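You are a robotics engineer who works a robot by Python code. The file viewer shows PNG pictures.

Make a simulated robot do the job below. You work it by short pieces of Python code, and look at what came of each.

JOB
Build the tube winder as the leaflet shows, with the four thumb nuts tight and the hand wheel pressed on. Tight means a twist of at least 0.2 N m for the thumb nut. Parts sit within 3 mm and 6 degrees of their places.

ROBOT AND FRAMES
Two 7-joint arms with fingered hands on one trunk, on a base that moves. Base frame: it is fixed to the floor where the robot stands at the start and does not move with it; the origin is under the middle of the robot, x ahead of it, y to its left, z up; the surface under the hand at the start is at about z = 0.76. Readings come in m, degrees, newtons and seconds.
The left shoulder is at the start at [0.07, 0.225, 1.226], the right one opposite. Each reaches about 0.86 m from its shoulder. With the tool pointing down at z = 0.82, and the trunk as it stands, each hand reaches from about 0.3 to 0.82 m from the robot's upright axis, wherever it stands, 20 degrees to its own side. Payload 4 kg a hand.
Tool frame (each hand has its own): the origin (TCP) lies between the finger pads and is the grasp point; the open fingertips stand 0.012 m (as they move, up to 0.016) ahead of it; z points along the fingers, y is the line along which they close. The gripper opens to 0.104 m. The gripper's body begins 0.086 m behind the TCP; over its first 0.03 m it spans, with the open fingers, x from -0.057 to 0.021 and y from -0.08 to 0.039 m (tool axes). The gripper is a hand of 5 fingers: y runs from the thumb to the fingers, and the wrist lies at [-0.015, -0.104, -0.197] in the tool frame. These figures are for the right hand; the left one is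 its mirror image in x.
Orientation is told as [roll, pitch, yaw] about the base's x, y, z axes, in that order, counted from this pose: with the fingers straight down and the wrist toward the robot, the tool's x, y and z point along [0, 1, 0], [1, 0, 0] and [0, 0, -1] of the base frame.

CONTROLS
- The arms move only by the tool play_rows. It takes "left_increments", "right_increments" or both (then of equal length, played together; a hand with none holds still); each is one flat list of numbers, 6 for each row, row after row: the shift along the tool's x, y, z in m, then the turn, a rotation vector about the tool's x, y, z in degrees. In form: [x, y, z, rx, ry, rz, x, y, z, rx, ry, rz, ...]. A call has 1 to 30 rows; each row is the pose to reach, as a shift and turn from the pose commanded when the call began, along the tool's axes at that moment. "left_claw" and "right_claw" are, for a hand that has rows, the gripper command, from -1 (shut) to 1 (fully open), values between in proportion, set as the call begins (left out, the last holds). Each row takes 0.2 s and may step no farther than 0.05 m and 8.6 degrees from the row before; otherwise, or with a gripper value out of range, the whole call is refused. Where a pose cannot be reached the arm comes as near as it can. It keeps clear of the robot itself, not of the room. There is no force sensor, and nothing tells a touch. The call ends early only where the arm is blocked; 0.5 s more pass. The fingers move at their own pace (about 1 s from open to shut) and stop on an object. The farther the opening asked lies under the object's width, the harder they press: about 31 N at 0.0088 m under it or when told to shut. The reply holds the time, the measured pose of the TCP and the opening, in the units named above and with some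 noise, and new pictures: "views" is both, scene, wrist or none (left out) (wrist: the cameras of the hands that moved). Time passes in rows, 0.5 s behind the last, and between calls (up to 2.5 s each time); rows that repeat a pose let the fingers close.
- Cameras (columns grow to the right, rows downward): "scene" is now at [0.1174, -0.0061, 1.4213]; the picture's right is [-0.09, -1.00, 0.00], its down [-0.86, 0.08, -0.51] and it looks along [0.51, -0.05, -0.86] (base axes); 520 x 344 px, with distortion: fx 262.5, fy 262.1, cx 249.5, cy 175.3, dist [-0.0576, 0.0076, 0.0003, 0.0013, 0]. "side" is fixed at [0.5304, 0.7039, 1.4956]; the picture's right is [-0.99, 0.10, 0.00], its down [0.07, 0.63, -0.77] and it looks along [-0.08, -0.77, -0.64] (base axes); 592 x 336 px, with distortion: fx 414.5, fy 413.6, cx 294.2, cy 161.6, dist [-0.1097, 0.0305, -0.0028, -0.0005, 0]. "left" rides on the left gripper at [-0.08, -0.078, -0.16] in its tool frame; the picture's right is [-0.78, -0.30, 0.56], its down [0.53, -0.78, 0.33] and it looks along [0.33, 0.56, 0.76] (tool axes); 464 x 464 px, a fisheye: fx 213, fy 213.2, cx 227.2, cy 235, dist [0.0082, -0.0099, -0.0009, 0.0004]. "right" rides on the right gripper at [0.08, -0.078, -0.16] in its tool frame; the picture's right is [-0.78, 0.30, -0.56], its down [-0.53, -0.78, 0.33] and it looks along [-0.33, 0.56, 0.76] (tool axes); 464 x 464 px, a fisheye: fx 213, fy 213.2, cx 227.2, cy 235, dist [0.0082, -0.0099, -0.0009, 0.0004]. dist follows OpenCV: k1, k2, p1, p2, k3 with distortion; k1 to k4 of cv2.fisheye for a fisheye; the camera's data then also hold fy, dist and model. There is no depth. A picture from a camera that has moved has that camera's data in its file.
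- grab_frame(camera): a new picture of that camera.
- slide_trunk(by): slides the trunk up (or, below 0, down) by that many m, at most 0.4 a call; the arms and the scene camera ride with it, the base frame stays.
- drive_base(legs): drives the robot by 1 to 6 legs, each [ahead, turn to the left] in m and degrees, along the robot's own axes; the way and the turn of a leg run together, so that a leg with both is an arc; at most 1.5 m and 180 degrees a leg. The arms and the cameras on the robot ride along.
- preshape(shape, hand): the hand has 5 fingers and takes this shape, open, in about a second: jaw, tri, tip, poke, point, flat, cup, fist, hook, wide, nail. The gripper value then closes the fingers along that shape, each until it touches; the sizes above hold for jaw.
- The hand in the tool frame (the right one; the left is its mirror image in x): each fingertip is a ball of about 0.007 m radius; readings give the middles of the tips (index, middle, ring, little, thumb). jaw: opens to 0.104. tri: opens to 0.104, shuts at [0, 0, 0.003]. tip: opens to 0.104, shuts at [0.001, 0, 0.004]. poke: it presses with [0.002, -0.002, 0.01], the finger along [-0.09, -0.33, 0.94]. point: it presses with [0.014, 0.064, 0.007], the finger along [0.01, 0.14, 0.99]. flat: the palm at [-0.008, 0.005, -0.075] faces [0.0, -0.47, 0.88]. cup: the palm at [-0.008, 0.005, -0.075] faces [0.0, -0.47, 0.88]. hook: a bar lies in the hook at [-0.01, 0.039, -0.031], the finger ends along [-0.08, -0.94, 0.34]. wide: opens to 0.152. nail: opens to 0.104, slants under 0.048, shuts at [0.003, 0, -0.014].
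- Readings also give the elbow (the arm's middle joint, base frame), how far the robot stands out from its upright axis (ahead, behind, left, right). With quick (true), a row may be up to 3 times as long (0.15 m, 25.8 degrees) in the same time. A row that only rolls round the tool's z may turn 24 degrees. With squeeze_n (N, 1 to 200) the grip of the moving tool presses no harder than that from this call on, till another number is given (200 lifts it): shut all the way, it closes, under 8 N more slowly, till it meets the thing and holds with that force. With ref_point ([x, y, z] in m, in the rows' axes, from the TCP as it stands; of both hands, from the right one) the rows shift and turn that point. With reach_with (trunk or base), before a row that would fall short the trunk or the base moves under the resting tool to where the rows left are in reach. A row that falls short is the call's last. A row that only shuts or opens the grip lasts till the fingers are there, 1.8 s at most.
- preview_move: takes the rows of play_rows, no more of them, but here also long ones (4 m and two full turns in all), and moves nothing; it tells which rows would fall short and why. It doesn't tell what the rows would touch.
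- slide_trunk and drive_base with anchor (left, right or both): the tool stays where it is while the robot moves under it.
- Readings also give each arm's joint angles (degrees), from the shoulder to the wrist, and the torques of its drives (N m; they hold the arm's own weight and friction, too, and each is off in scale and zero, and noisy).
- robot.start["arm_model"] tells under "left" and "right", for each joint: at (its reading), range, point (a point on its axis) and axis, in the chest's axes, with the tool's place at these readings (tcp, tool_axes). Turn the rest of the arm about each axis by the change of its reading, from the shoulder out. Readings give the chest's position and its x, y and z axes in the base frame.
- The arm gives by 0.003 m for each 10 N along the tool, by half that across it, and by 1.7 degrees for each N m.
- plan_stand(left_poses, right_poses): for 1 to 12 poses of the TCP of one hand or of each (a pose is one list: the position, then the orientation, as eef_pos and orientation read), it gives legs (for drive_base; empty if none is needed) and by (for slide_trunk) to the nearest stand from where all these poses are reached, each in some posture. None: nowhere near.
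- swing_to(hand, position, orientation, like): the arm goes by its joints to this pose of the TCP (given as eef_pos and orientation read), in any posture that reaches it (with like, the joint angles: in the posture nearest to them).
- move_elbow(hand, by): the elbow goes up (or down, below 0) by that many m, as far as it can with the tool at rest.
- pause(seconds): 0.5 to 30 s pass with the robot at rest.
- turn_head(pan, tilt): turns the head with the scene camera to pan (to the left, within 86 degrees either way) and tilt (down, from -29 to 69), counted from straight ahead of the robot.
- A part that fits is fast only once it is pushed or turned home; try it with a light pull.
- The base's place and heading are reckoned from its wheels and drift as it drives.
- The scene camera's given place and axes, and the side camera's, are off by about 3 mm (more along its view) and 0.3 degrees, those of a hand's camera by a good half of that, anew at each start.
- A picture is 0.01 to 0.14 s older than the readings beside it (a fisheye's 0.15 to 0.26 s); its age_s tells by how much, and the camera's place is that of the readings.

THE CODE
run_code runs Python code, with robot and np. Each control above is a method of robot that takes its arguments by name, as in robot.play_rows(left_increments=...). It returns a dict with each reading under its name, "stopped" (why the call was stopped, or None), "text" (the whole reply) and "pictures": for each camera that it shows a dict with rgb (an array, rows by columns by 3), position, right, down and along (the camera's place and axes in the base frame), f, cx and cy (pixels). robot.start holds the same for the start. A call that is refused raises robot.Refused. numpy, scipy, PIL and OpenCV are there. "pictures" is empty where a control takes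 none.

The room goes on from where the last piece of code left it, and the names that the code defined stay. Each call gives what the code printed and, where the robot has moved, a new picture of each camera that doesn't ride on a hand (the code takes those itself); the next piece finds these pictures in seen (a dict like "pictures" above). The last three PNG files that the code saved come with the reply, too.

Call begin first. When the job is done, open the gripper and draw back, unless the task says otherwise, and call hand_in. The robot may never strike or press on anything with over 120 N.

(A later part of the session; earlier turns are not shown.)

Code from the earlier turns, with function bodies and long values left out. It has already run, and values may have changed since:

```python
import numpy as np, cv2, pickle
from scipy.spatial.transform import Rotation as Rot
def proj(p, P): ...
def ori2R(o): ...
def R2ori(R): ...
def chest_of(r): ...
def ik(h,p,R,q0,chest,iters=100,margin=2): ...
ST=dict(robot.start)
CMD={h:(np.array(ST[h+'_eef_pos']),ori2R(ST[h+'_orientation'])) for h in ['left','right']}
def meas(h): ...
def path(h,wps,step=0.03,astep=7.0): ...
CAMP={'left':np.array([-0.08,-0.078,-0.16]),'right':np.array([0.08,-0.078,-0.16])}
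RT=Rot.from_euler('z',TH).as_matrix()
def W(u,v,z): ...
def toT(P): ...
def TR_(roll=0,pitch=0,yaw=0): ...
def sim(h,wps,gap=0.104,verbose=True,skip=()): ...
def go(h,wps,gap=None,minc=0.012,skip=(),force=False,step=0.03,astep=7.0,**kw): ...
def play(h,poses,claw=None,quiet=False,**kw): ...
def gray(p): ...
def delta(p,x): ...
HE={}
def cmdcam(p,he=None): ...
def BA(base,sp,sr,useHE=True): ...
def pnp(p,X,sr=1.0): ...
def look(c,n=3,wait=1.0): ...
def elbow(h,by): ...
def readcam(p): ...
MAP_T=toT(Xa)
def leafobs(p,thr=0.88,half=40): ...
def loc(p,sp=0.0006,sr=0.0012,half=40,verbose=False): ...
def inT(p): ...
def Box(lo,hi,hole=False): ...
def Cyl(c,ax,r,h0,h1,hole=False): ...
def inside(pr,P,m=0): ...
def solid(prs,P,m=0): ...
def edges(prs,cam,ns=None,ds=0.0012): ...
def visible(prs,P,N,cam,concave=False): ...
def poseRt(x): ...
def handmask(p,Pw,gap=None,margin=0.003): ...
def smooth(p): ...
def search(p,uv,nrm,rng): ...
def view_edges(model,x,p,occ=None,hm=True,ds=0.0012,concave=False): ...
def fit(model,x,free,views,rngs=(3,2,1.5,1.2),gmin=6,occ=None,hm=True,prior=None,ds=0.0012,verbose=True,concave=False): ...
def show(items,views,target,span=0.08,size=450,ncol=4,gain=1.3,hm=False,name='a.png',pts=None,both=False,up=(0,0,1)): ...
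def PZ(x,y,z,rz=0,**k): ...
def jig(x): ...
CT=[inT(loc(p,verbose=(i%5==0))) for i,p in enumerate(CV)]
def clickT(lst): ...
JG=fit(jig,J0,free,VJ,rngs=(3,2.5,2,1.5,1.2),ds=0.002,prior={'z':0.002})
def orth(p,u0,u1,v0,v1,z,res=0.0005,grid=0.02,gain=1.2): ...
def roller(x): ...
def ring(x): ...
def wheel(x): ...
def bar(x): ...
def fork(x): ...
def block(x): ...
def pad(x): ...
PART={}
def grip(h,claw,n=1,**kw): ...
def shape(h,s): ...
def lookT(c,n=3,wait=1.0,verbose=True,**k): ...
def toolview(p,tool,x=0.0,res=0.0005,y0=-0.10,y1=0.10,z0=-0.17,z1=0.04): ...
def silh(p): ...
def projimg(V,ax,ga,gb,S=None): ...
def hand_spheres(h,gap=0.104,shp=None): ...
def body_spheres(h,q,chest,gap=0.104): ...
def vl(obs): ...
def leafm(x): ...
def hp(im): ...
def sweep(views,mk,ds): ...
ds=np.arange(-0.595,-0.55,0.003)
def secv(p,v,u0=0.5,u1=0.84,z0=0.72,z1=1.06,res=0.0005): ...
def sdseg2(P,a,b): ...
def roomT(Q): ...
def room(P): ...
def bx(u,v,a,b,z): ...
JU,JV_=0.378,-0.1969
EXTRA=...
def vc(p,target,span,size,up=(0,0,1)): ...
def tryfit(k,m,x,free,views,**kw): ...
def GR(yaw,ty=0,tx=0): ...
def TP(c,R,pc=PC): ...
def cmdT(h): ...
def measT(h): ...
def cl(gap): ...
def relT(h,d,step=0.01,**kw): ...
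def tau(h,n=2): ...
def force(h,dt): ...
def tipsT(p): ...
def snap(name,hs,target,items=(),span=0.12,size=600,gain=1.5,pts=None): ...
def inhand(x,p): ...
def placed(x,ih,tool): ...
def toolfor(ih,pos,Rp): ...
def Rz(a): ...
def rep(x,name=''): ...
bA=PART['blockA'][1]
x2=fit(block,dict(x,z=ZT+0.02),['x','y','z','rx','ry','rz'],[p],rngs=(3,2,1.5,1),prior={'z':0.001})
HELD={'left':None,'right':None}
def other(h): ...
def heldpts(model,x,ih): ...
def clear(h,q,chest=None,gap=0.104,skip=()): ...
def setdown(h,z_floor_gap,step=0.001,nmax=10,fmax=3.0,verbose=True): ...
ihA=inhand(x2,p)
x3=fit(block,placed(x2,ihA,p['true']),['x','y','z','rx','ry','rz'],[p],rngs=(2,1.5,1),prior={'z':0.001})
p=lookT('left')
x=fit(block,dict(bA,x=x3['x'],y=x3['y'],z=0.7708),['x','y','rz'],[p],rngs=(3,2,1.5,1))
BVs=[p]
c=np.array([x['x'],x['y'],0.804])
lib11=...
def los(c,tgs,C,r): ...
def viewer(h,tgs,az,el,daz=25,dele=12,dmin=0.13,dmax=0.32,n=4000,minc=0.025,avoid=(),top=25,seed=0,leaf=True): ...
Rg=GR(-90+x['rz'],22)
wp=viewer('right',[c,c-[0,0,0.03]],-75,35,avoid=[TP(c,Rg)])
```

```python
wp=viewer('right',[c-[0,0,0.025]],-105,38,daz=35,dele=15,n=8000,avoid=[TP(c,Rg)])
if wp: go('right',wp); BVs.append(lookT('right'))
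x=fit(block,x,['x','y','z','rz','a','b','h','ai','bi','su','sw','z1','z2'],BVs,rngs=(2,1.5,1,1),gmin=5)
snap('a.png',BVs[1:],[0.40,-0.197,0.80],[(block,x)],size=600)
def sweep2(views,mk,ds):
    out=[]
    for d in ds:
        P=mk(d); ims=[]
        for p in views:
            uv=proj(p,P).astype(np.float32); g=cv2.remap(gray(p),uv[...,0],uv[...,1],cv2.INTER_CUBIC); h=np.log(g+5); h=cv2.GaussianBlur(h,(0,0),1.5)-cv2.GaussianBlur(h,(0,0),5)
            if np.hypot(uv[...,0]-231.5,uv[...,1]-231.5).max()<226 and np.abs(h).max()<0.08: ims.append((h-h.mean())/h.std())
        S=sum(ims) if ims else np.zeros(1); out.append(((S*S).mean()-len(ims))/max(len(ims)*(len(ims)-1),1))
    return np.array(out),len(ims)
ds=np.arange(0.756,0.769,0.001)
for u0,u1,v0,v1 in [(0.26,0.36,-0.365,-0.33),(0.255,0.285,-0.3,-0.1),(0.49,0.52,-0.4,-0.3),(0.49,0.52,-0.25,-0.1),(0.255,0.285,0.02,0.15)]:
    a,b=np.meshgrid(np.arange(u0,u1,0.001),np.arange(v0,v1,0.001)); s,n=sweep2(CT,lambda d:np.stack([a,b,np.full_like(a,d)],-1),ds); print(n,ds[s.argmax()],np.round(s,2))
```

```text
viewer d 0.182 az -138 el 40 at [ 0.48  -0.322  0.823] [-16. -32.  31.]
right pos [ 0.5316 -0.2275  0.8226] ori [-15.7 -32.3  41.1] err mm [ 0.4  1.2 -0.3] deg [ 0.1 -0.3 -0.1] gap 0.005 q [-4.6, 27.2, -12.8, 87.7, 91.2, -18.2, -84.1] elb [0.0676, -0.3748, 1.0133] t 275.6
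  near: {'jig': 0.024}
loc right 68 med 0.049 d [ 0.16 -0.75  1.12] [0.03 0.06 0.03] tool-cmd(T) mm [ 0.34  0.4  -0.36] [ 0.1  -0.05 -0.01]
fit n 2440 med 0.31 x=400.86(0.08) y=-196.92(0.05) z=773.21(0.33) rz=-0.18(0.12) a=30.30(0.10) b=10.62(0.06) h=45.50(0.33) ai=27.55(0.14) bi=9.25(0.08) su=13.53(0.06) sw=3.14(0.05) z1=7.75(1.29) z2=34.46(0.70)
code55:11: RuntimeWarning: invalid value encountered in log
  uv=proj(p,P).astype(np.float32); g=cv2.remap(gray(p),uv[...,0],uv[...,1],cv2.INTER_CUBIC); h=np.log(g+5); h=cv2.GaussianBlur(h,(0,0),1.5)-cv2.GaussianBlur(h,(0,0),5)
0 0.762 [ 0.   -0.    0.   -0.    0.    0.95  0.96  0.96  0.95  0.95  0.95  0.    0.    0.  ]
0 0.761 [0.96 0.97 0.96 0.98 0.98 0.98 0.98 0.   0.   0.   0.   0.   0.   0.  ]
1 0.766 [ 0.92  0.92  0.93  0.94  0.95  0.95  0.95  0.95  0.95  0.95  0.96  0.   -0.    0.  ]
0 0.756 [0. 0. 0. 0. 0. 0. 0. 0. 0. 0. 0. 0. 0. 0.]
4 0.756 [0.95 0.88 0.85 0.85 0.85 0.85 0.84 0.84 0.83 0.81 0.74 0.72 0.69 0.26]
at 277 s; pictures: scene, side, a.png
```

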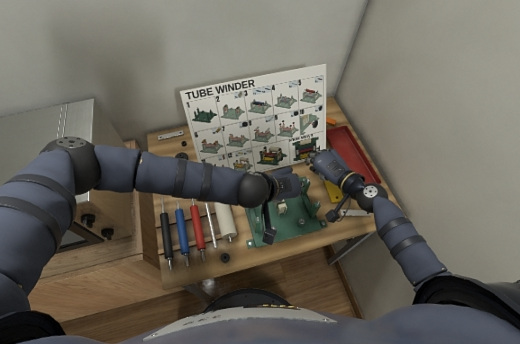

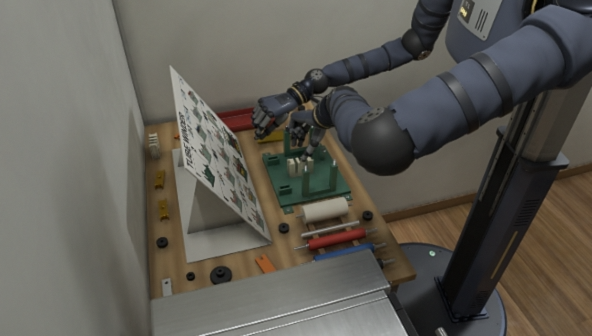

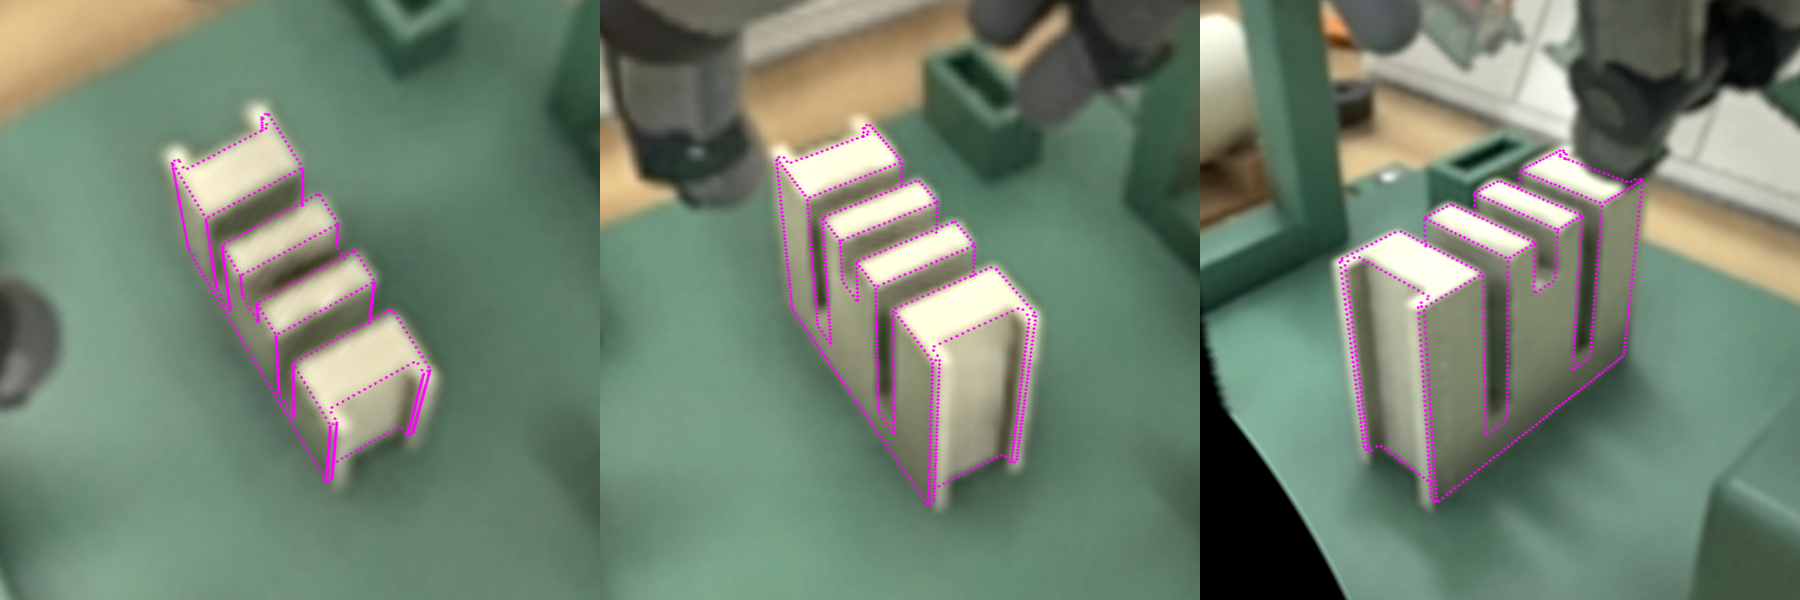

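```python
x.update(a=0.0328,bi=0.0075,z1=0.0105,z2=0.034,sw=0.0033); BLK=dict(x); ZP=0.773
c=np.array([x['x'],x['y'],0.8025]); Rg=GR(-90+x['rz'],22)
go('left',[TP(c+[0,0,0.02],Rg)],step=0.01,minc=0.002)
grip('left',cl(0.034),3,quiet=True)
go('left',[TP(c,Rg)],step=0.007,minc=-0.001)
p=lookT('left',1); print(np.round(tipsT(p)*1000,1))
grip('left',-1,8,squeeze_n=14); print(ST['left_fingertips'])
EXTRA.pop('blockA')
relT('left',[0,0,0.015],step=0.005)
p=lookT('left'); pr=lookT('right',wait=0)
x2=fit(block,dict(x,z=x['z']+0.015),['x','y','z','rx','ry','rz'],[p,pr],rngs=(5,4,3,2,1.5,1)); rep(x2)
snap('a.png',[p,pr],c,[(block,x2)],size=800)
```

```text
left pos [ 0.4294 -0.1185  0.8256] ori [ 21.9   0.2 -79.4] err mm [ 0.4  1.6 -0.1] deg [0.2 0.1 0.2] gap 0.0447 q [59.9, 8.9, -110.1, 90.3, 17.2, -41.5, 30.8] elb [0.3526, 0.2553, 1.1394] t 277.6
  near: {'jig': 0.027, 'blockA': 0.012}
left pos [ 0.4295 -0.1197  0.807 ] ori [ 22.3   0.  -79.5] err mm [0.5 0.4 1.3] deg [ 0.1 -0.3  0.1] gap 0.0342 q [57.9, 8.0, -111.0, 86.9, 14.3, -39.4, 32.1] elb [0.3443, 0.2489, 1.1293] t 280.0
  near: {'table': 0.031, 'jig': 0.021, 'blockA': 0.005}
loc left 36 med 0.035 d [1.28 0.24 0.36] [-0.08 -0.09  0.02] tool-cmd(T) mm [ 1.48 -0.88  0.7 ] [-0.02 -0.28  0.07]
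[[ 394.2 -221.7  800.1]
 [ 410.7 -221.9  806.5]
 [ 403.8 -191.5  867.5]
 [ 411.5 -189.6  877.2]
 [ 402.4 -172.2  803.4]]
left pos [ 0.4293 -0.1199  0.8072] ori [ 22.3  -0.1 -79.5] err mm [0.3 0.2 1.5] deg [-0.  -0.3  0.1] gap 0.0166 q [57.9, 8.0, -111.0, 87.0, 14.3, -39.4, 32.1] elb [0.3443, 0.2489, 1.1293] t 283.7
[[-0.008, 0.0123, 0.0043], [0.009, 0.013, 0.0026], [0.0249, -0.0049, -0.0659], [0.0377, -0.0047, -0.0707], [0.0004, -0.0181, 0.0034]]
left pos [ 0.429  -0.1186  0.8231] ori [ 22.3  -0.1 -79.5] err mm [0.  1.5 2.4] deg [-0.  -0.3  0.1] gap 0.0166 q [59.5, 8.7, -110.5, 89.8, 15.9, -41.2, 31.6] elb [0.35, 0.2583, 1.1378] t 284.7
  near: {'jig': 0.037}
loc left 44 med 0.034 d [ 0.33 -0.79  0.15] [-0.12 -0.07 -0.01] tool-cmd(T) mm [ 1.43 -0.12  1.02] [-0.02 -0.29  0.02]
loc right 72 med 0.039 d [ 0.3  -0.44  0.87] [ 0.03 -0.01 -0.02] tool-cmd(T) mm [ 0.58  0.52 -0.53] [ 0.09 -0.11 -0.06]
fit n 804 med 0.26 x=402.35(0.11) y=-193.12(0.12) z=787.71(0.12) rx=2.17(0.21) ry=-0.63(0.20) rz=-2.90(0.18)
 at [ 402.35 -193.12  787.71] rpy [ 2.19 -0.58 -2.91]
at 286 s; pictures: scene, side, a.png
```

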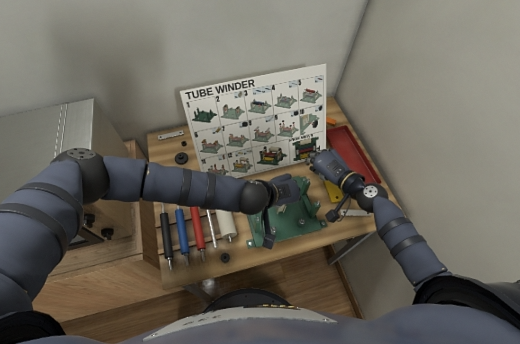

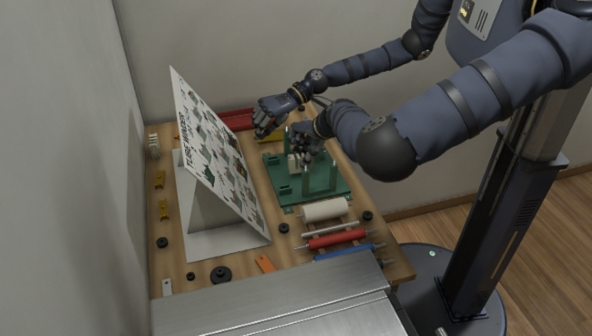

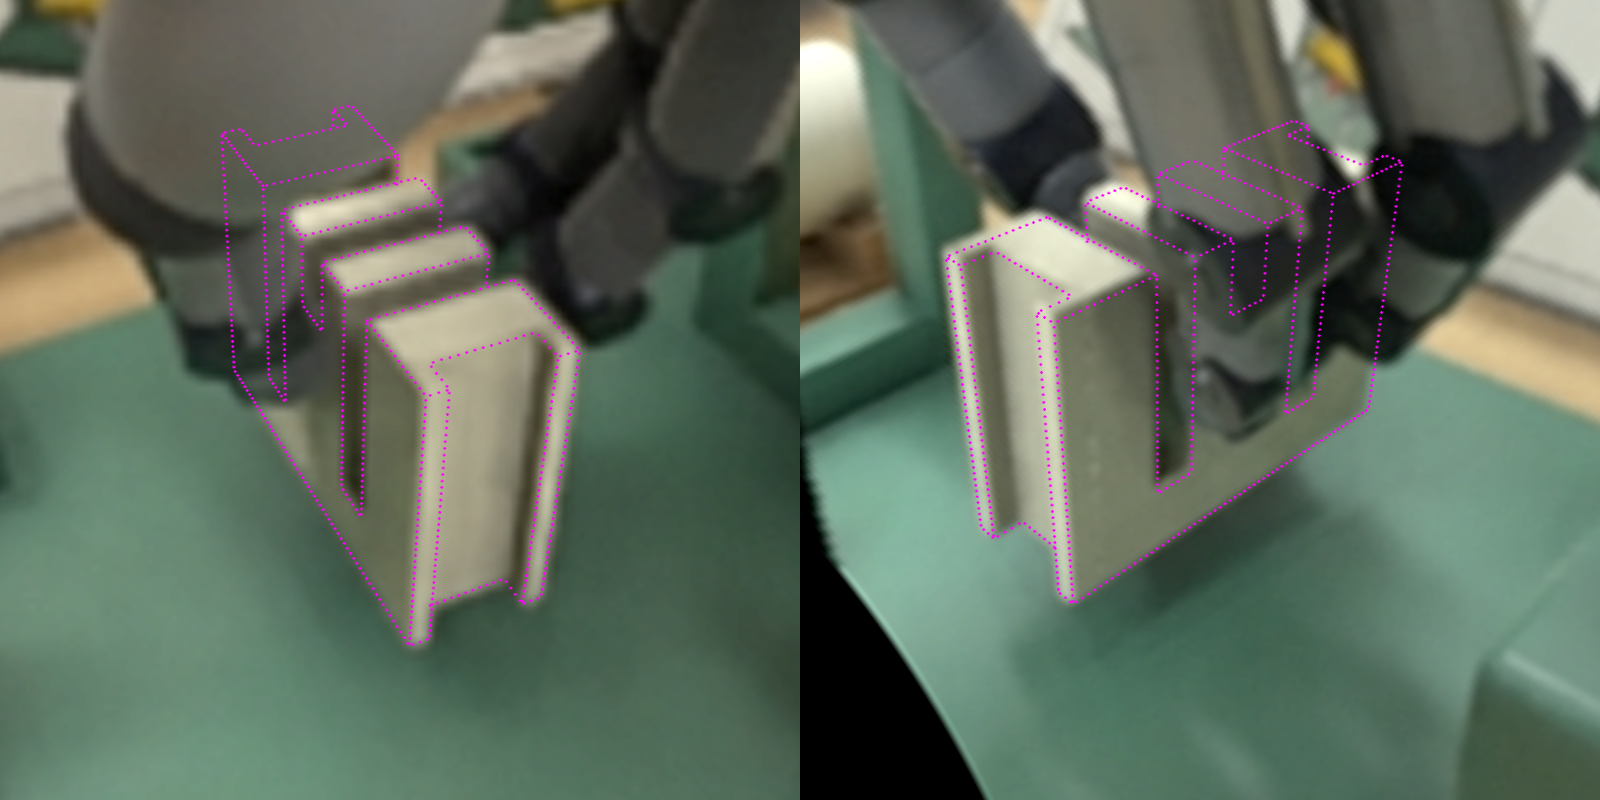

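```python
lib12 = r'''
def JW(a,b,z): return np.array([JG['x'],JG['y'],0])+Rz(JG['rz'])@np.array([a,b,0])+np.array([0,0,z])
RJ=Rz(JG['rz'])
def otherocc(h,ph,extra=None):
    "mask for what the holding hand hides from the other camera"
    S=hand_spheres(h,max(ph['gap'],0.0)); t,R=ph['true']; C=S[:,:3]@R.T+t; r=S[:,3].copy()
    def occ(p,Pw,Pl):
        ok=np.ones(len(Pw),bool); c=np.asarray(p['position'])
        if p.get('hand')!=h:
            d=Pw-c; L=np.linalg.norm(d,axis=1); d=d/L[:,None]; tt=np.clip((C-c)@d.T,0,L[None]-0.003)
            ok&=(np.linalg.norm(c+tt[...,None]*d[None]-C[:,None],axis=2)>(r+0.002)[:,None]).all(0)
        if extra is not None: ok&=extra(p,Pw,Pl)
        return ok
    return occ
def occ_items(items):
    def f(p,Pw,Pl):
        ok=np.ones(len(Pw),bool); c=np.asarray(p['position']); d=c-Pw; d/=np.linalg.norm(d,axis=1,keepdims=True); ts=np.arange(0.0015,0.13,0.002)
        Q=Pw[:,None]+ts[None,:,None]*d[:,None]
        for m,x in items:
            R,t=poseRt(x); ok&=~solid(m(x),(Q-t)@R,0.0005).any(1)
        return ok
    return f
H={}
def measure(h,cams=None,free=('x','y','z','rx','ry','rz'),rngs=(2.5,2,1.5,1),items=(),prior=None,gmin=6,verbose=False,n=3):
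    model,x,ih=H[h]; cams=cams or [h,other(h)]
    vs=[lookT(c,n,1.0 if i==0 else 0,verbose) for i,c in enumerate(cams)]
    y=placed(x,ih,vs[0]['true'])
    y=fit(model,y,list(free),vs,rngs=rngs,occ=otherocc(h,vs[0],occ_items(items) if items else None),prior=prior or {'x':0.002,'y':0.002,'z':0.001,'rx':2,'ry':2,'rz':2},gmin=gmin,verbose=verbose)
    ih2=inhand(y,vs[0]); H[h]=(model,y,ih2); HELD[h]=heldpts(model,y,ih2)
    global LASTV; LASTV=vs
    return y,vs,np.linalg.norm(ih2[0]-ih[0])
def perr(y,pos,Rp,axis=None):
    R,t=poseRt(y)
    if axis is None: dR=Rp@R.T
    else:
        a=R[:,axis]; b=Rp[:,axis]; cr=np.cross(a,b); dR=Rot.from_rotvec(cr/max(np.linalg.norm(cr),1e-9)*np.arctan2(np.linalg.norm(cr),a@b)).as_matrix()
    return np.array(pos)-t,dR,t
def correct(h,dp,dR,about,step=0.01,**kw):
    t,R=cmdT(h); t2=about+dp+dR@(t-about); return go(h,[(W(*t2),RT@dR@R)],step=step,quiet=True,**kw)
def align(h,pos,Rp,n=4,tol=0.0003,atol=0.35,axis=None,minc=-0.002,skip=(),ztol=0.001,**kw):
    for i in range(n+1):
        y,vs,ch=measure(h,**kw); dp,dR,t=perr(y,pos,Rp,axis); rv=np.degrees(Rot.from_matrix(dR).as_rotvec())
        print('  need mm',np.round(dp*1000,2),'deg',np.round(rv,2),'in-hand change',round(ch*1000,2),'leaf pts',[v['nobs'] for v in vs])
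        if (np.hypot(*dp[:2])<tol and abs(dp[2])<ztol and np.abs(rv).max()<atol) or i==n: return y,vs
        correct(h,dp,dR,t,minc=minc,skip=skip)
def carry(h,pos,Rp,via=(),**kw):
    ih=H[h][2]; wp=[]
    for q in list(via)+[pos]:
        t,R=toolfor(ih,q,Rp); wp.append((W(*t),RT@R))
    return go(h,wp,**kw)
def hold(h,model,y,p):
    ih=inhand(y,p); H[h]=(model,y,ih); HELD[h]=heldpts(model,y,ih)
'''
open('lib12.py','w').write(lib12); exec(lib12)
hold('left',block,x2,p)
relT('left',[0,0,0.10],step=0.02)
tg=JW(0,0.0838,0.878)
carry('left',tg,RJ,via=[tg+[0,0,0.01]],minc=0.002)
y,vs=align('left',tg,RJ,items=[(jig,JG)])
snap('a.png',vs,tg,[(block,y),(jig,JG)],size=800,span=0.14)
```

```text
left pos [ 0.4287 -0.1199  0.9228] ori [ 22.3   0.  -79.5] err mm [-0.3  0.2  2.1] deg [ 0.1 -0.3  0.1] gap 0.0159 q [70.7, 10.9, -107.0, 103.7, 27.2, -50.3, 30.3] elb [0.3789, 0.2692, 1.1943] t 287.5
left pos [ 0.3909 -0.0423  0.9128] ori [ 21.7  -2.  -76.7] err mm [-1.   2.2  0.6] deg [ 0.2 -0.  -0.2] gap 0.016 q [66.1, 25.4, -108.5, 118.5, 15.3, -52.8, 35.6] elb [0.3464, 0.3512, 1.1766] t 288.9
  near: {'jig': 0.033, 'held_jig': 0.006}
  need mm [-0.48 -1.11 -1.25] deg [ 0.71 -0.54 -1.36] in-hand change 0.65 leaf pts [32, 116]
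  need mm [ 0.01  0.04 -0.17] deg [0.07 0.06 0.05] in-hand change 0.18 leaf pts [34, 116]
at 292 s; pictures: scene, side, a.png
```

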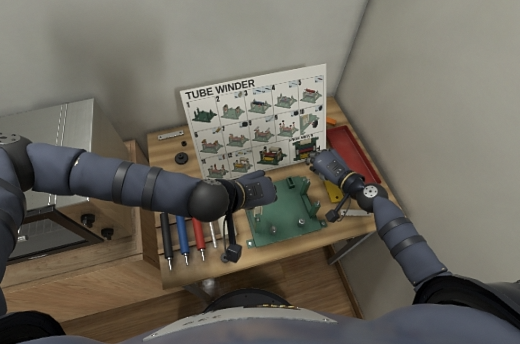

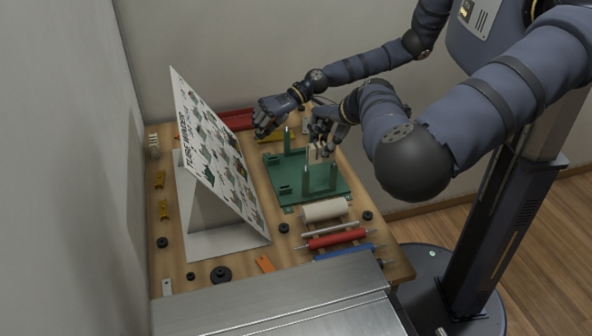

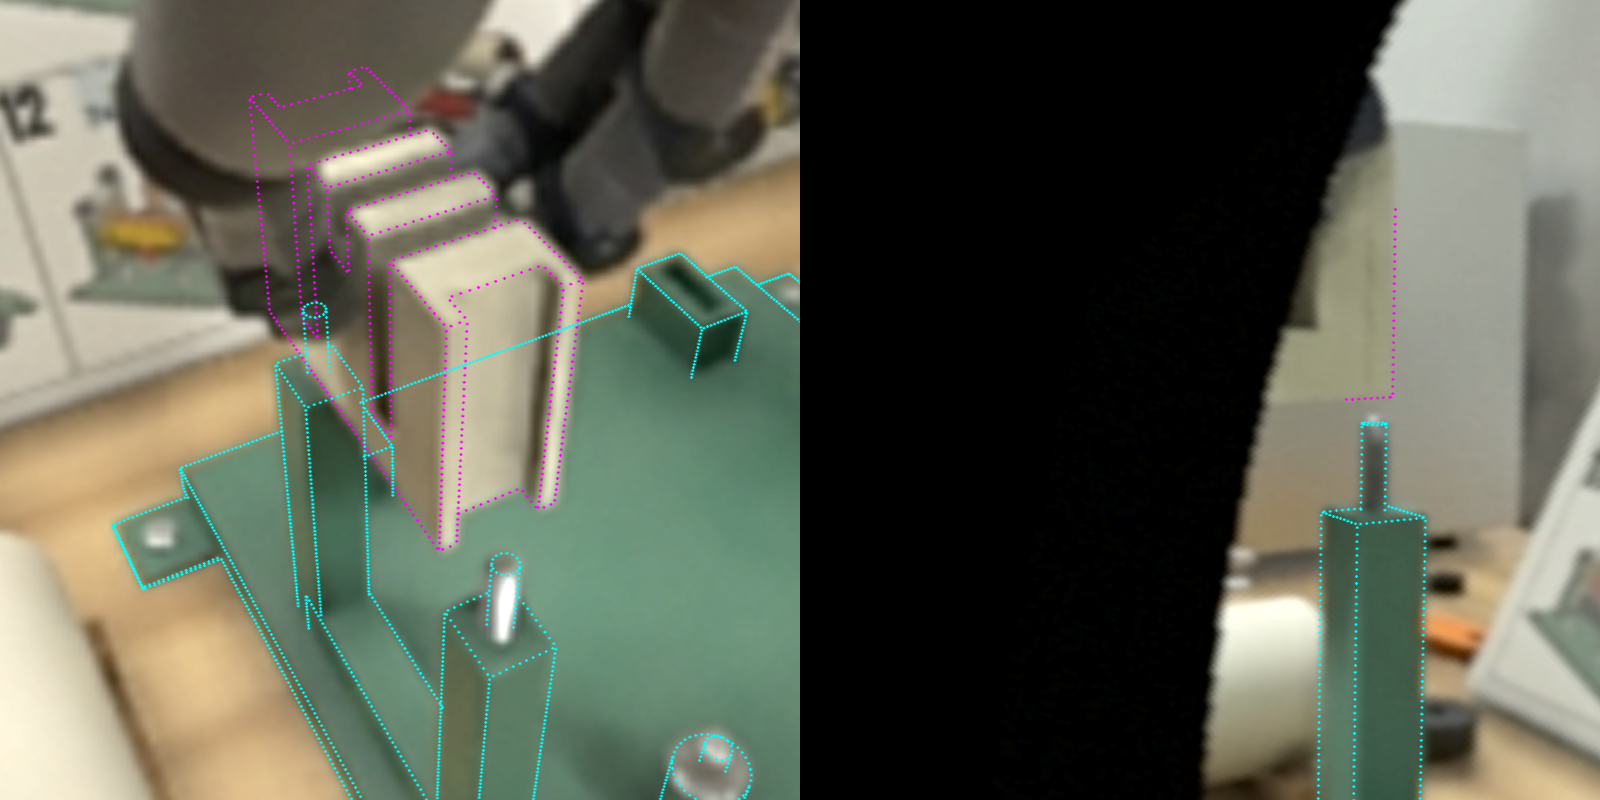

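```python
tg=JW(0,0.0838,0.859)
wp=viewer('right',[JW(-0.036,0.0838,0.85),JW(0.033,0.0838,0.85),JW(-0.03,0.075,0.88),JW(-0.03,0.075,0.80)],-115,15,daz=25,dele=15,n=12000,dmin=0.16)
if wp: go('right',wp)
carry('left',tg,RJ,minc=-0.001,step=0.006)
y,vs=align('left',tg,RJ,items=[(jig,JG)])
snap('a.png',vs,tg+[0,0,0.005],[(block,y),(jig,JG)],size=800,span=0.13)
```

```text
viewer d 0.176 az -112 el 22 at [ 0.476 -0.191  0.86 ] [-25. -34.  71.]
right pos [ 0.5003 -0.1006  0.8631] ori [-24.8 -34.5  81.4] err mm [-2.6  0.1  3.2] deg [ 0.2 -0.1 -0.1] gap 0.005 q [4.0, 26.3, -20.9, 87.8, 102.1, -43.1, -105.6] elb [0.1101, -0.3647, 1.0113] t 294.1
  near: {'jig': 0.03}
NOT MOVED: clearance {'held_jig': -0.004} ik err 1.5248997430060453e-06 [  65.   24. -111.  115.   13.  -50.   36.]
Traceback (most recent call last):
  File "code58", line 5, in <module>
    carry('left',tg,RJ,minc=-0.001,step=0.006)
    ~~~~~^^^^^^^^^^^^^^^^^^^^^^^^^^^^^^^^^^^^^
  File "code9", line 10, in go
    print('NOT MOVED: clearance',bad,'ik err',e,np.round(q)); raise RuntimeError('unsafe')
                                                              ^^^^^^^^^^^^^^^^^^^^^^^^^^^^
RuntimeError: unsafe
at 294 s; pictures: scene, side
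```

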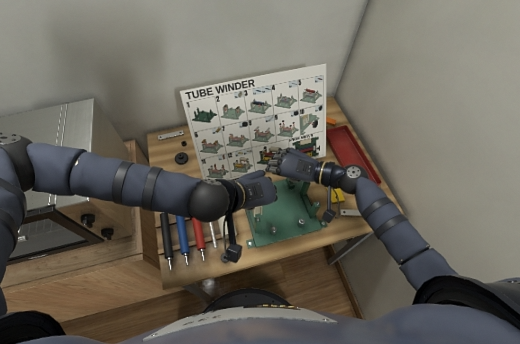

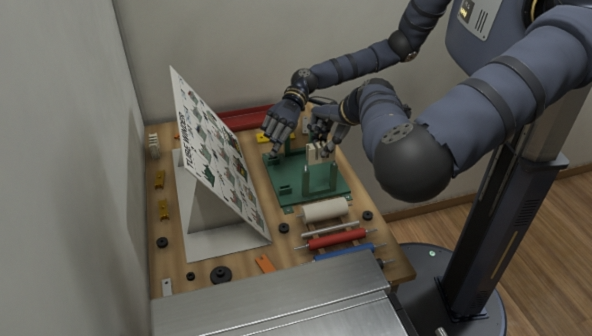

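```python
EXTRA['jig']=[bx(JU+a,JV_+b,0.0075,0.0065,0.855) for a in(-.036,.036) for b in(-.084,.084)]+[bx(JU+a,JV_+b,0.0025,0.0025,0.874) for a in(-.036,.036) for b in(-.084,.084)]+[bx(JU+.082,JV_+b,0.017,0.009,0.792) for b in(-.06,.06)]+[bx(JU-.054,JV_+b,0.008,0.008,0.803) for b in(-.042,.042)]+[bx(JU-.054,JV_+b,0.003,0.003,0.811) for b in(-.042,.042)]+[bx(JU,JV_+b,0.036,0.007,0.786) for b in(-.084,.084)]+[bx(0.389,JV_,0.093,0.1,0.773)]
relT('left',[0,0,-0.019],step=0.006,skip=('held',),minc=0.003)
y,vs=align('left',tg,RJ,items=[(jig,JG)],skip=('held',))
snap('a.png',vs,tg+[0,0,0.005],[(block,y),(jig,JG)],size=800,span=0.13)
```

```text
left pos [ 0.3913 -0.045   0.8922] ori [ 22.3  -1.4 -77.9] err mm [0.  1.1 0.3] deg [ 0.1 -0.1 -0. ] gap 0.0148 q [64.7, 24.0, -110.4, 115.4, 12.7, -51.0, 35.7] elb [0.3464, 0.3409, 1.1695] t 295.2
  near: {'jig': 0.024, 'held_jig': 0.001}
  need mm [0.25 1.66 1.27] deg [ 0.62 -1.35  0.3 ] in-hand change 1.05 leaf pts [38, 67]
  need mm [0.06 0.82 0.25] deg [-0.09 -0.43  0.39] in-hand change 0.33 leaf pts [34, 67]
  need mm [ 1.18 -0.69  0.22] deg [-0.51  0.96 -0.05] in-hand change 0.35 leaf pts [35, 66]
  need mm [-0.36  0.01 -0.09] deg [ 0.05 -0.07 -0.17] in-hand change 0.36 leaf pts [34, 67]
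  need mm [-0.38  0.06 -0.1 ] deg [ 0.17 -0.08 -0.24] in-hand change 0.08 leaf pts [34, 67]
at 302 s; pictures: scene, side, a.png
```

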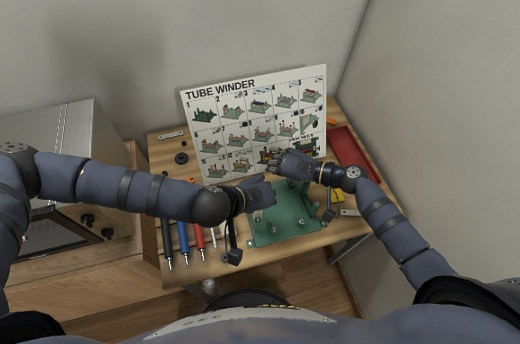

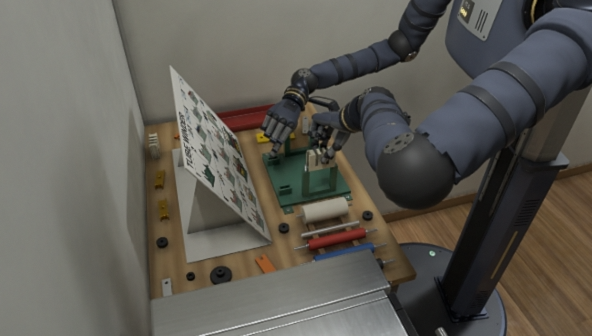

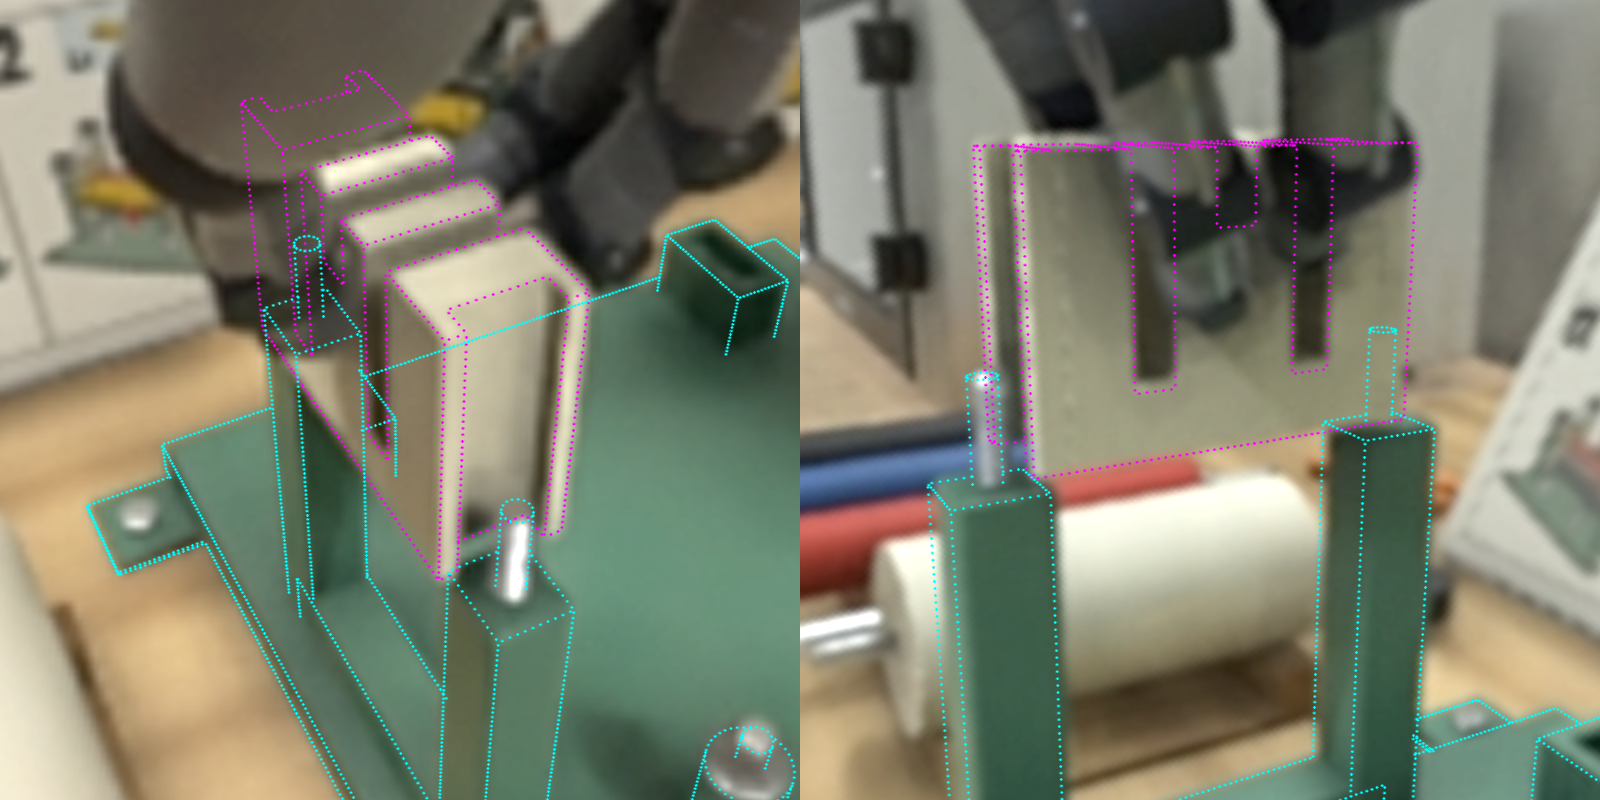

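```python
BLK.update(h=0.047,z1=0.012,z2=0.035); H['left'][1].update(h=0.047,z1=0.012,z2=0.035)
def push(h,d,steps,fmax=4.0,t0=None,verbose=True):
    d=np.array(d,float); d/=np.linalg.norm(d); t0=tau(h,2) if t0 is None else t0; tot=0
    for s in steps:
        play(h,path(h,[(CMD[h][0]+RT@d*s,None)],step=0.004),quiet=True); tot+=s; f=force(h,tau(h,1)-t0); e=(meas(h)[0]-CMD[h][0])@RT
        if verbose: print('  %.1f mm'%(tot*1000),'F',np.round(f,1),'lag',np.round(e*1000,1),'gap',ST[h+'_finger_gap'])
        if f@d>fmax: return False,tot
    return True,tot
ok,tot=push('left',[0,0,-1],[0.002,0.0015,0.0015,0.0015,0.0015,0.002,0.003],4.0)
y,vs,ch=measure('left',items=[(jig,JG)]); rep(y); print(ch)
snap('a.png',vs,tg,[(block,y),(jig,JG)],size=800,span=0.13)
```

```text
2.0 mm F [-0.5  0.8  1.2] lag [-0.2  0.5  1.2] gap 0.0139
  3.5 mm F [ 0.1 -0.2 -0.2] lag [0.  1.1 0.9] gap 0.0139
  5.0 mm F [-0.5  0.1  0.4] lag [-0.8  1.2  0.6] gap 0.0139
  6.5 mm F [-0.1 -0.2  0.1] lag [0.  0.9 0.5] gap 0.0148
  8.0 mm F [ 0.2 -0.7 -0.9] lag [0.6 0.9 0.9] gap 0.0148
  10.0 mm F [-0.6  0.2  0.7] lag [-2.2  0.3  0.6] gap 0.0148
  13.0 mm F [-0.8  0.6  1.1] lag [ 0.5  1.2 -0.7] gap 0.0148
 at [ 378.34 -112.88  845.79] rpy [-0.44  0.43 -0.44]
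0.00034697386297833955
at 311 s; pictures: scene, side, a.png
```

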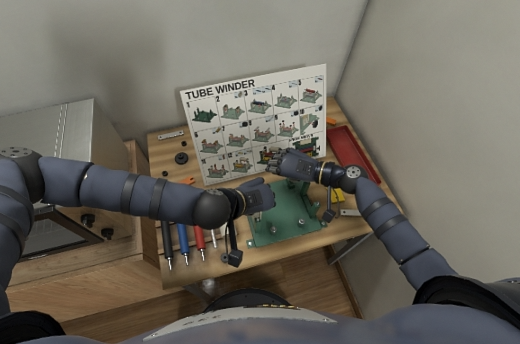

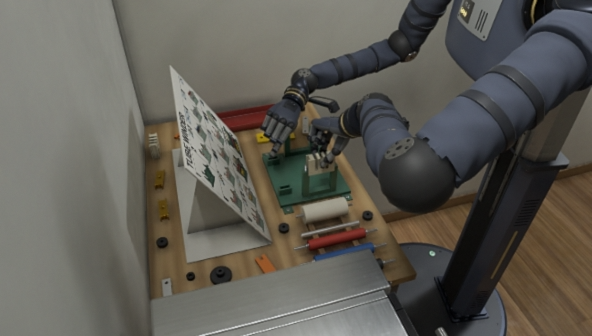

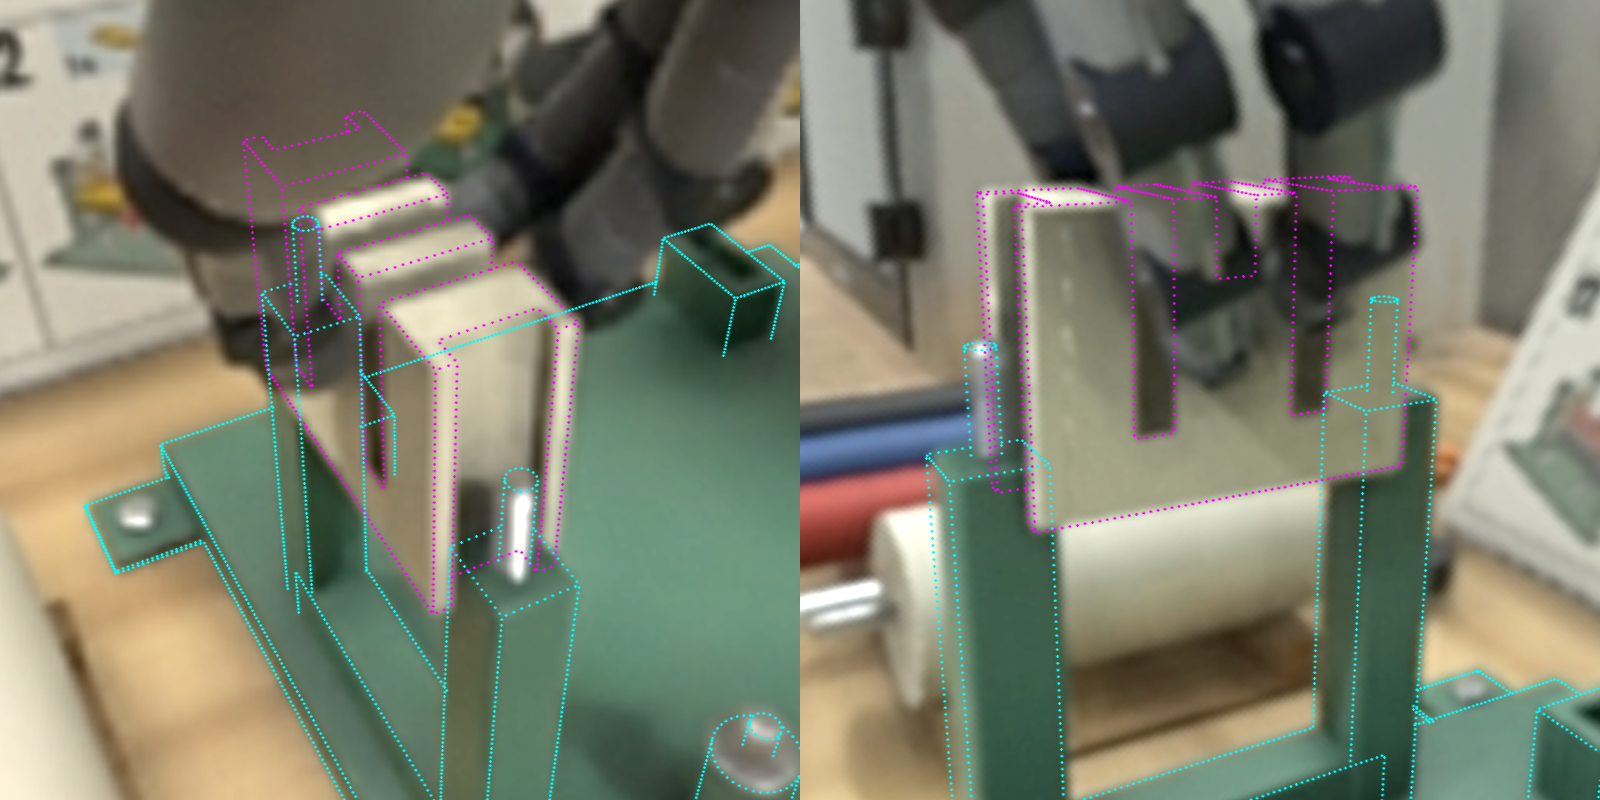

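```python
sim('left',[(CMD['left'][0]+[0,0,-0.061],None)],0.016,skip=('held',))
ok,tot=push('left',[0,0,-1],[0.008]*6+[0.005,0.003,0.002]+[0.001]*6,3.5)
y,vs,ch=measure('left',items=[(jig,JG)]); rep(y); print(ch)
snap('a.png',vs,JW(0,0.0838,0.82),[(block,y),(jig,JG)],size=800,span=0.13)
```

```text
sim left q [  56.   22. -112.  104.    3.  -45.   38.] emax 0.0 {'table': 0.044, 'oven': 0.067, 'jig': 0.006, 'rolls': 0.034, 'arm': 0.045} elbow [0.3234 0.3328 1.1279]
  8.0 mm F [-1.3  0.3  0.1] lag [-0.3  0.6 -0.8] gap 0.0146
  16.0 mm F [-2.2  0.5  0.2] lag [-0.9  2.2  2.2] gap 0.0146
  24.0 mm F [-0.6  0.   0.1] lag [-0.5  2.2  1.2] gap 0.0146
  32.0 mm F [ 0.2 -0.7 -1.1] lag [-0.2  0.7  0.1] gap 0.0152
  40.0 mm F [-1.8  1.5 -1. ] lag [-1.2  2.2  0.5] gap 0.0151
  48.0 mm F [ 0.4 -1.1 -1.7] lag [0.1 2.  0.1] gap 0.0151
  53.0 mm F [-0.7  1.   0.7] lag [ 0.5  0.3 -1.1] gap 0.0151
  56.0 mm F [-0.5  1.   1.1] lag [-0.5 -0.2  0. ] gap 0.0151
  58.0 mm F [-0.3  0.6  0.4] lag [-0.1  1.   0.6] gap 0.0151
  59.0 mm F [-0.5  0.7  0.5] lag [-0.3  1.   0.6] gap 0.0151
  60.0 mm F [-1.   0.5 -0.9] lag [-0.8  0.6  0.8] gap 0.0151
  61.0 mm F [-1.   0.3 -2.5] lag [-0.8  0.5  1.5] gap 0.0152
  62.0 mm F [-1.   0.9 -4.4] lag [-0.7  0.7  2.3] gap 0.0152
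 at [ 378.62 -113.08  785.81] rpy [-0.31 -0.32 -1.03]
0.0007272339335585152
at 328 s; pictures: scene, side, a.png
```

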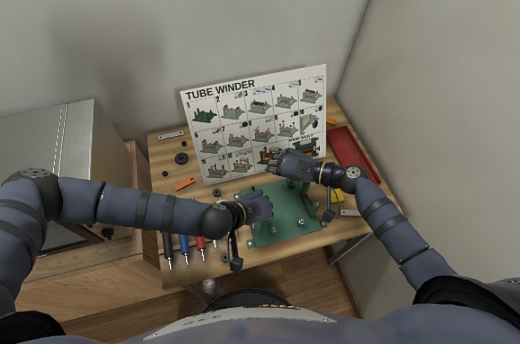

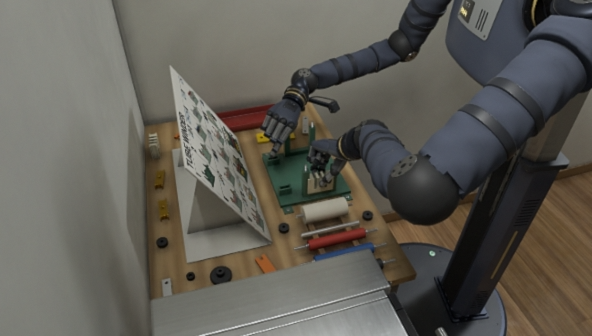

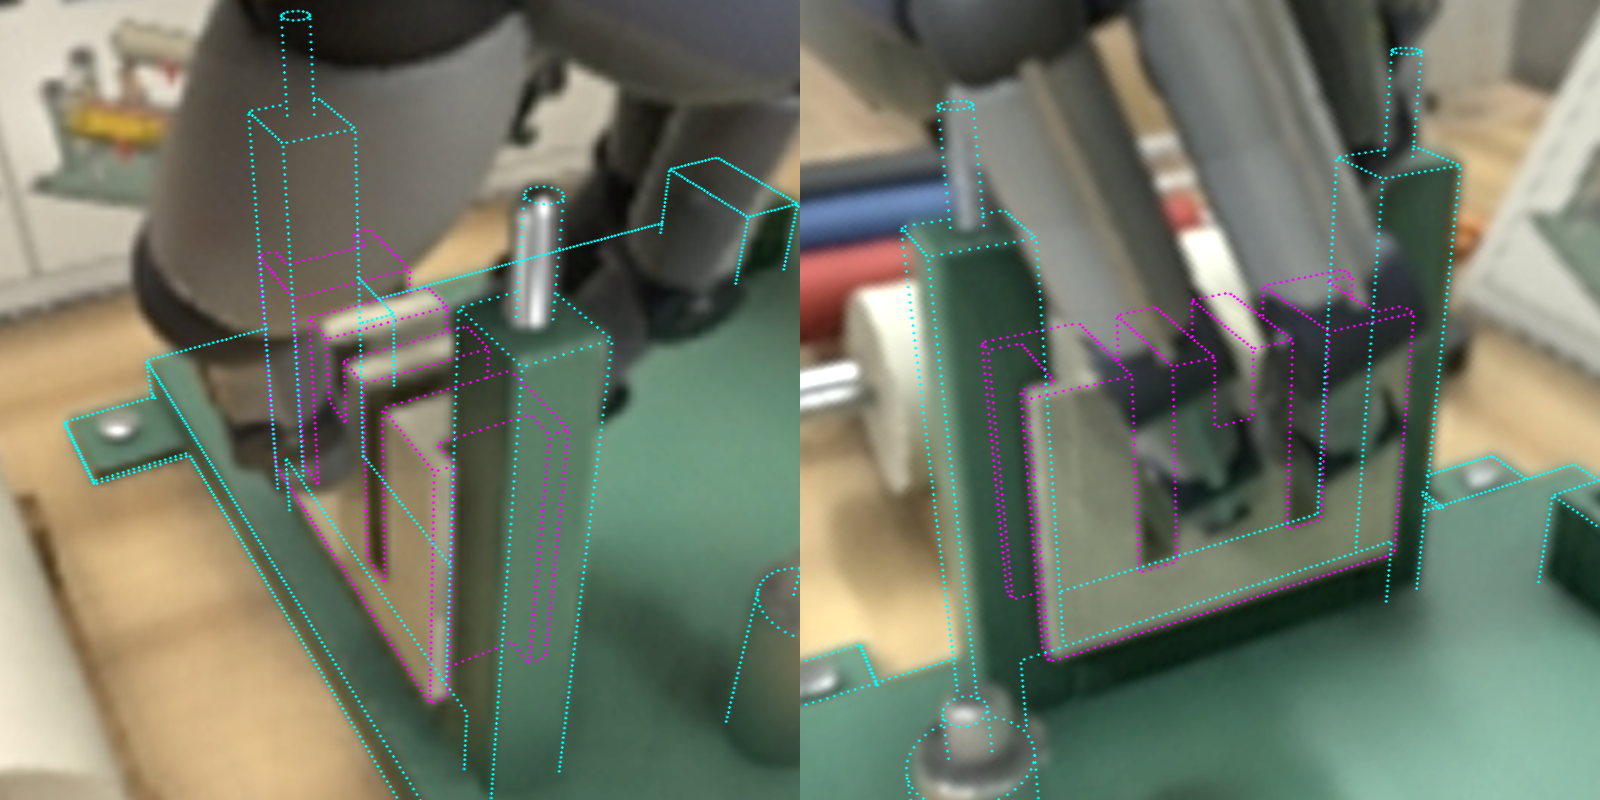

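```python
relT('left',[0,0,0.001],skip=('held',),minc=0,quiet=True); HELD['left']=None
grip('left',cl(0.034),4)
relT('left',[0,0,0.07],step=0.008,minc=0.0)
relT('left',[0,0,0.04],step=0.02)
p=lookT('left'); pr=lookT('right',wait=0)
xL=fit(block,dict(BLK,x=JW(0,0.0838,0)[0],y=JW(0,0.0838,0)[1],z=0.7855,rz=0.1),['x','y','z','rz'],[p,pr],rngs=(2,1.5,1),occ=occ_items([(jig,JG)])); rep(xL); DONE={'blockL':(block,xL)}
snap('a.png',[p,pr],JW(0,0.0838,0.82),[(block,xL)],size=800,span=0.13)
EXTRA['jig'].append(bx(JU,JV_+0.084,0.033,0.011,0.833))
JVIEWS=[pr]+BVs
go('right',[(W(0.47,-0.25,0.95),TR_(-10,-25,45)),(W(0.48,-0.38,1.0),TR_(0,-15,10))])
```

```text
left pos [ 0.3918 -0.0446  0.8192] ori [ 23.1  -1.4 -77.5] err mm [ 0.2 -0.3 -0.3] deg [ 0.  -0.  -0.1] gap 0.0333 q [55.5, 22.3, -111.5, 104.1, 2.6, -44.7, 37.5] elb [0.3236, 0.3318, 1.1286] t 330.6
left pos [ 0.3919 -0.0447  0.8892] ori [ 23.   -1.4 -77.6] err mm [ 0.3 -0.4 -0.3] deg [ 0.   0.1 -0.2] gap 0.0333 q [63.1, 24.1, -110.0, 114.8, 10.9, -51.4, 35.5] elb [0.3404, 0.3431, 1.1659] t 332.7
  near: {'jig': 0.029}
left pos [ 0.3892 -0.0443  0.9296] ori [ 22.9  -1.4 -77.5] err mm [-2.4 -0.   0.1] deg [ 0.   0.2 -0.1] gap 0.0333 q [68.3, 24.7, -108.8, 120.4, 16.4, -55.0, 35.4] elb [0.3554, 0.3455, 1.1936] t 333.5
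loc left 40 med 0.033 d [ 0.47 -0.6  -1.14] [-0.06  0.04  0.01] tool-cmd(T) mm [-0.28  0.04 -0.78] [-0.05  0.15 -0.09]
loc right 66 med 0.056 d [-0.48 -0.52 -0.53] [0.02 0.02 0.05] tool-cmd(T) mm [-2.02  0.04  1.84] [ 0.11 -0.07 -0.27]
fit n 1007 med 0.25 x=378.42(0.07) y=-112.90(0.06) z=785.45(0.09) rz=-0.77(0.15)
 at [ 378.42 -112.9   785.45] rpy [ 0.    0.   -0.77]
right pos [ 0.5411 -0.2848  1.0007] ori [  0.2 -14.9  20.8] err mm [-0.6  0.4  0.7] deg [0.1 0.2 0.3] gap 0.005 q [7.7, 41.6, -5.5, 113.1, 46.0, -58.8, -0.2] elb [0.1239, -0.4466, 1.0699] t 336.7
at 337 s; pictures: scene, side, a.png
```

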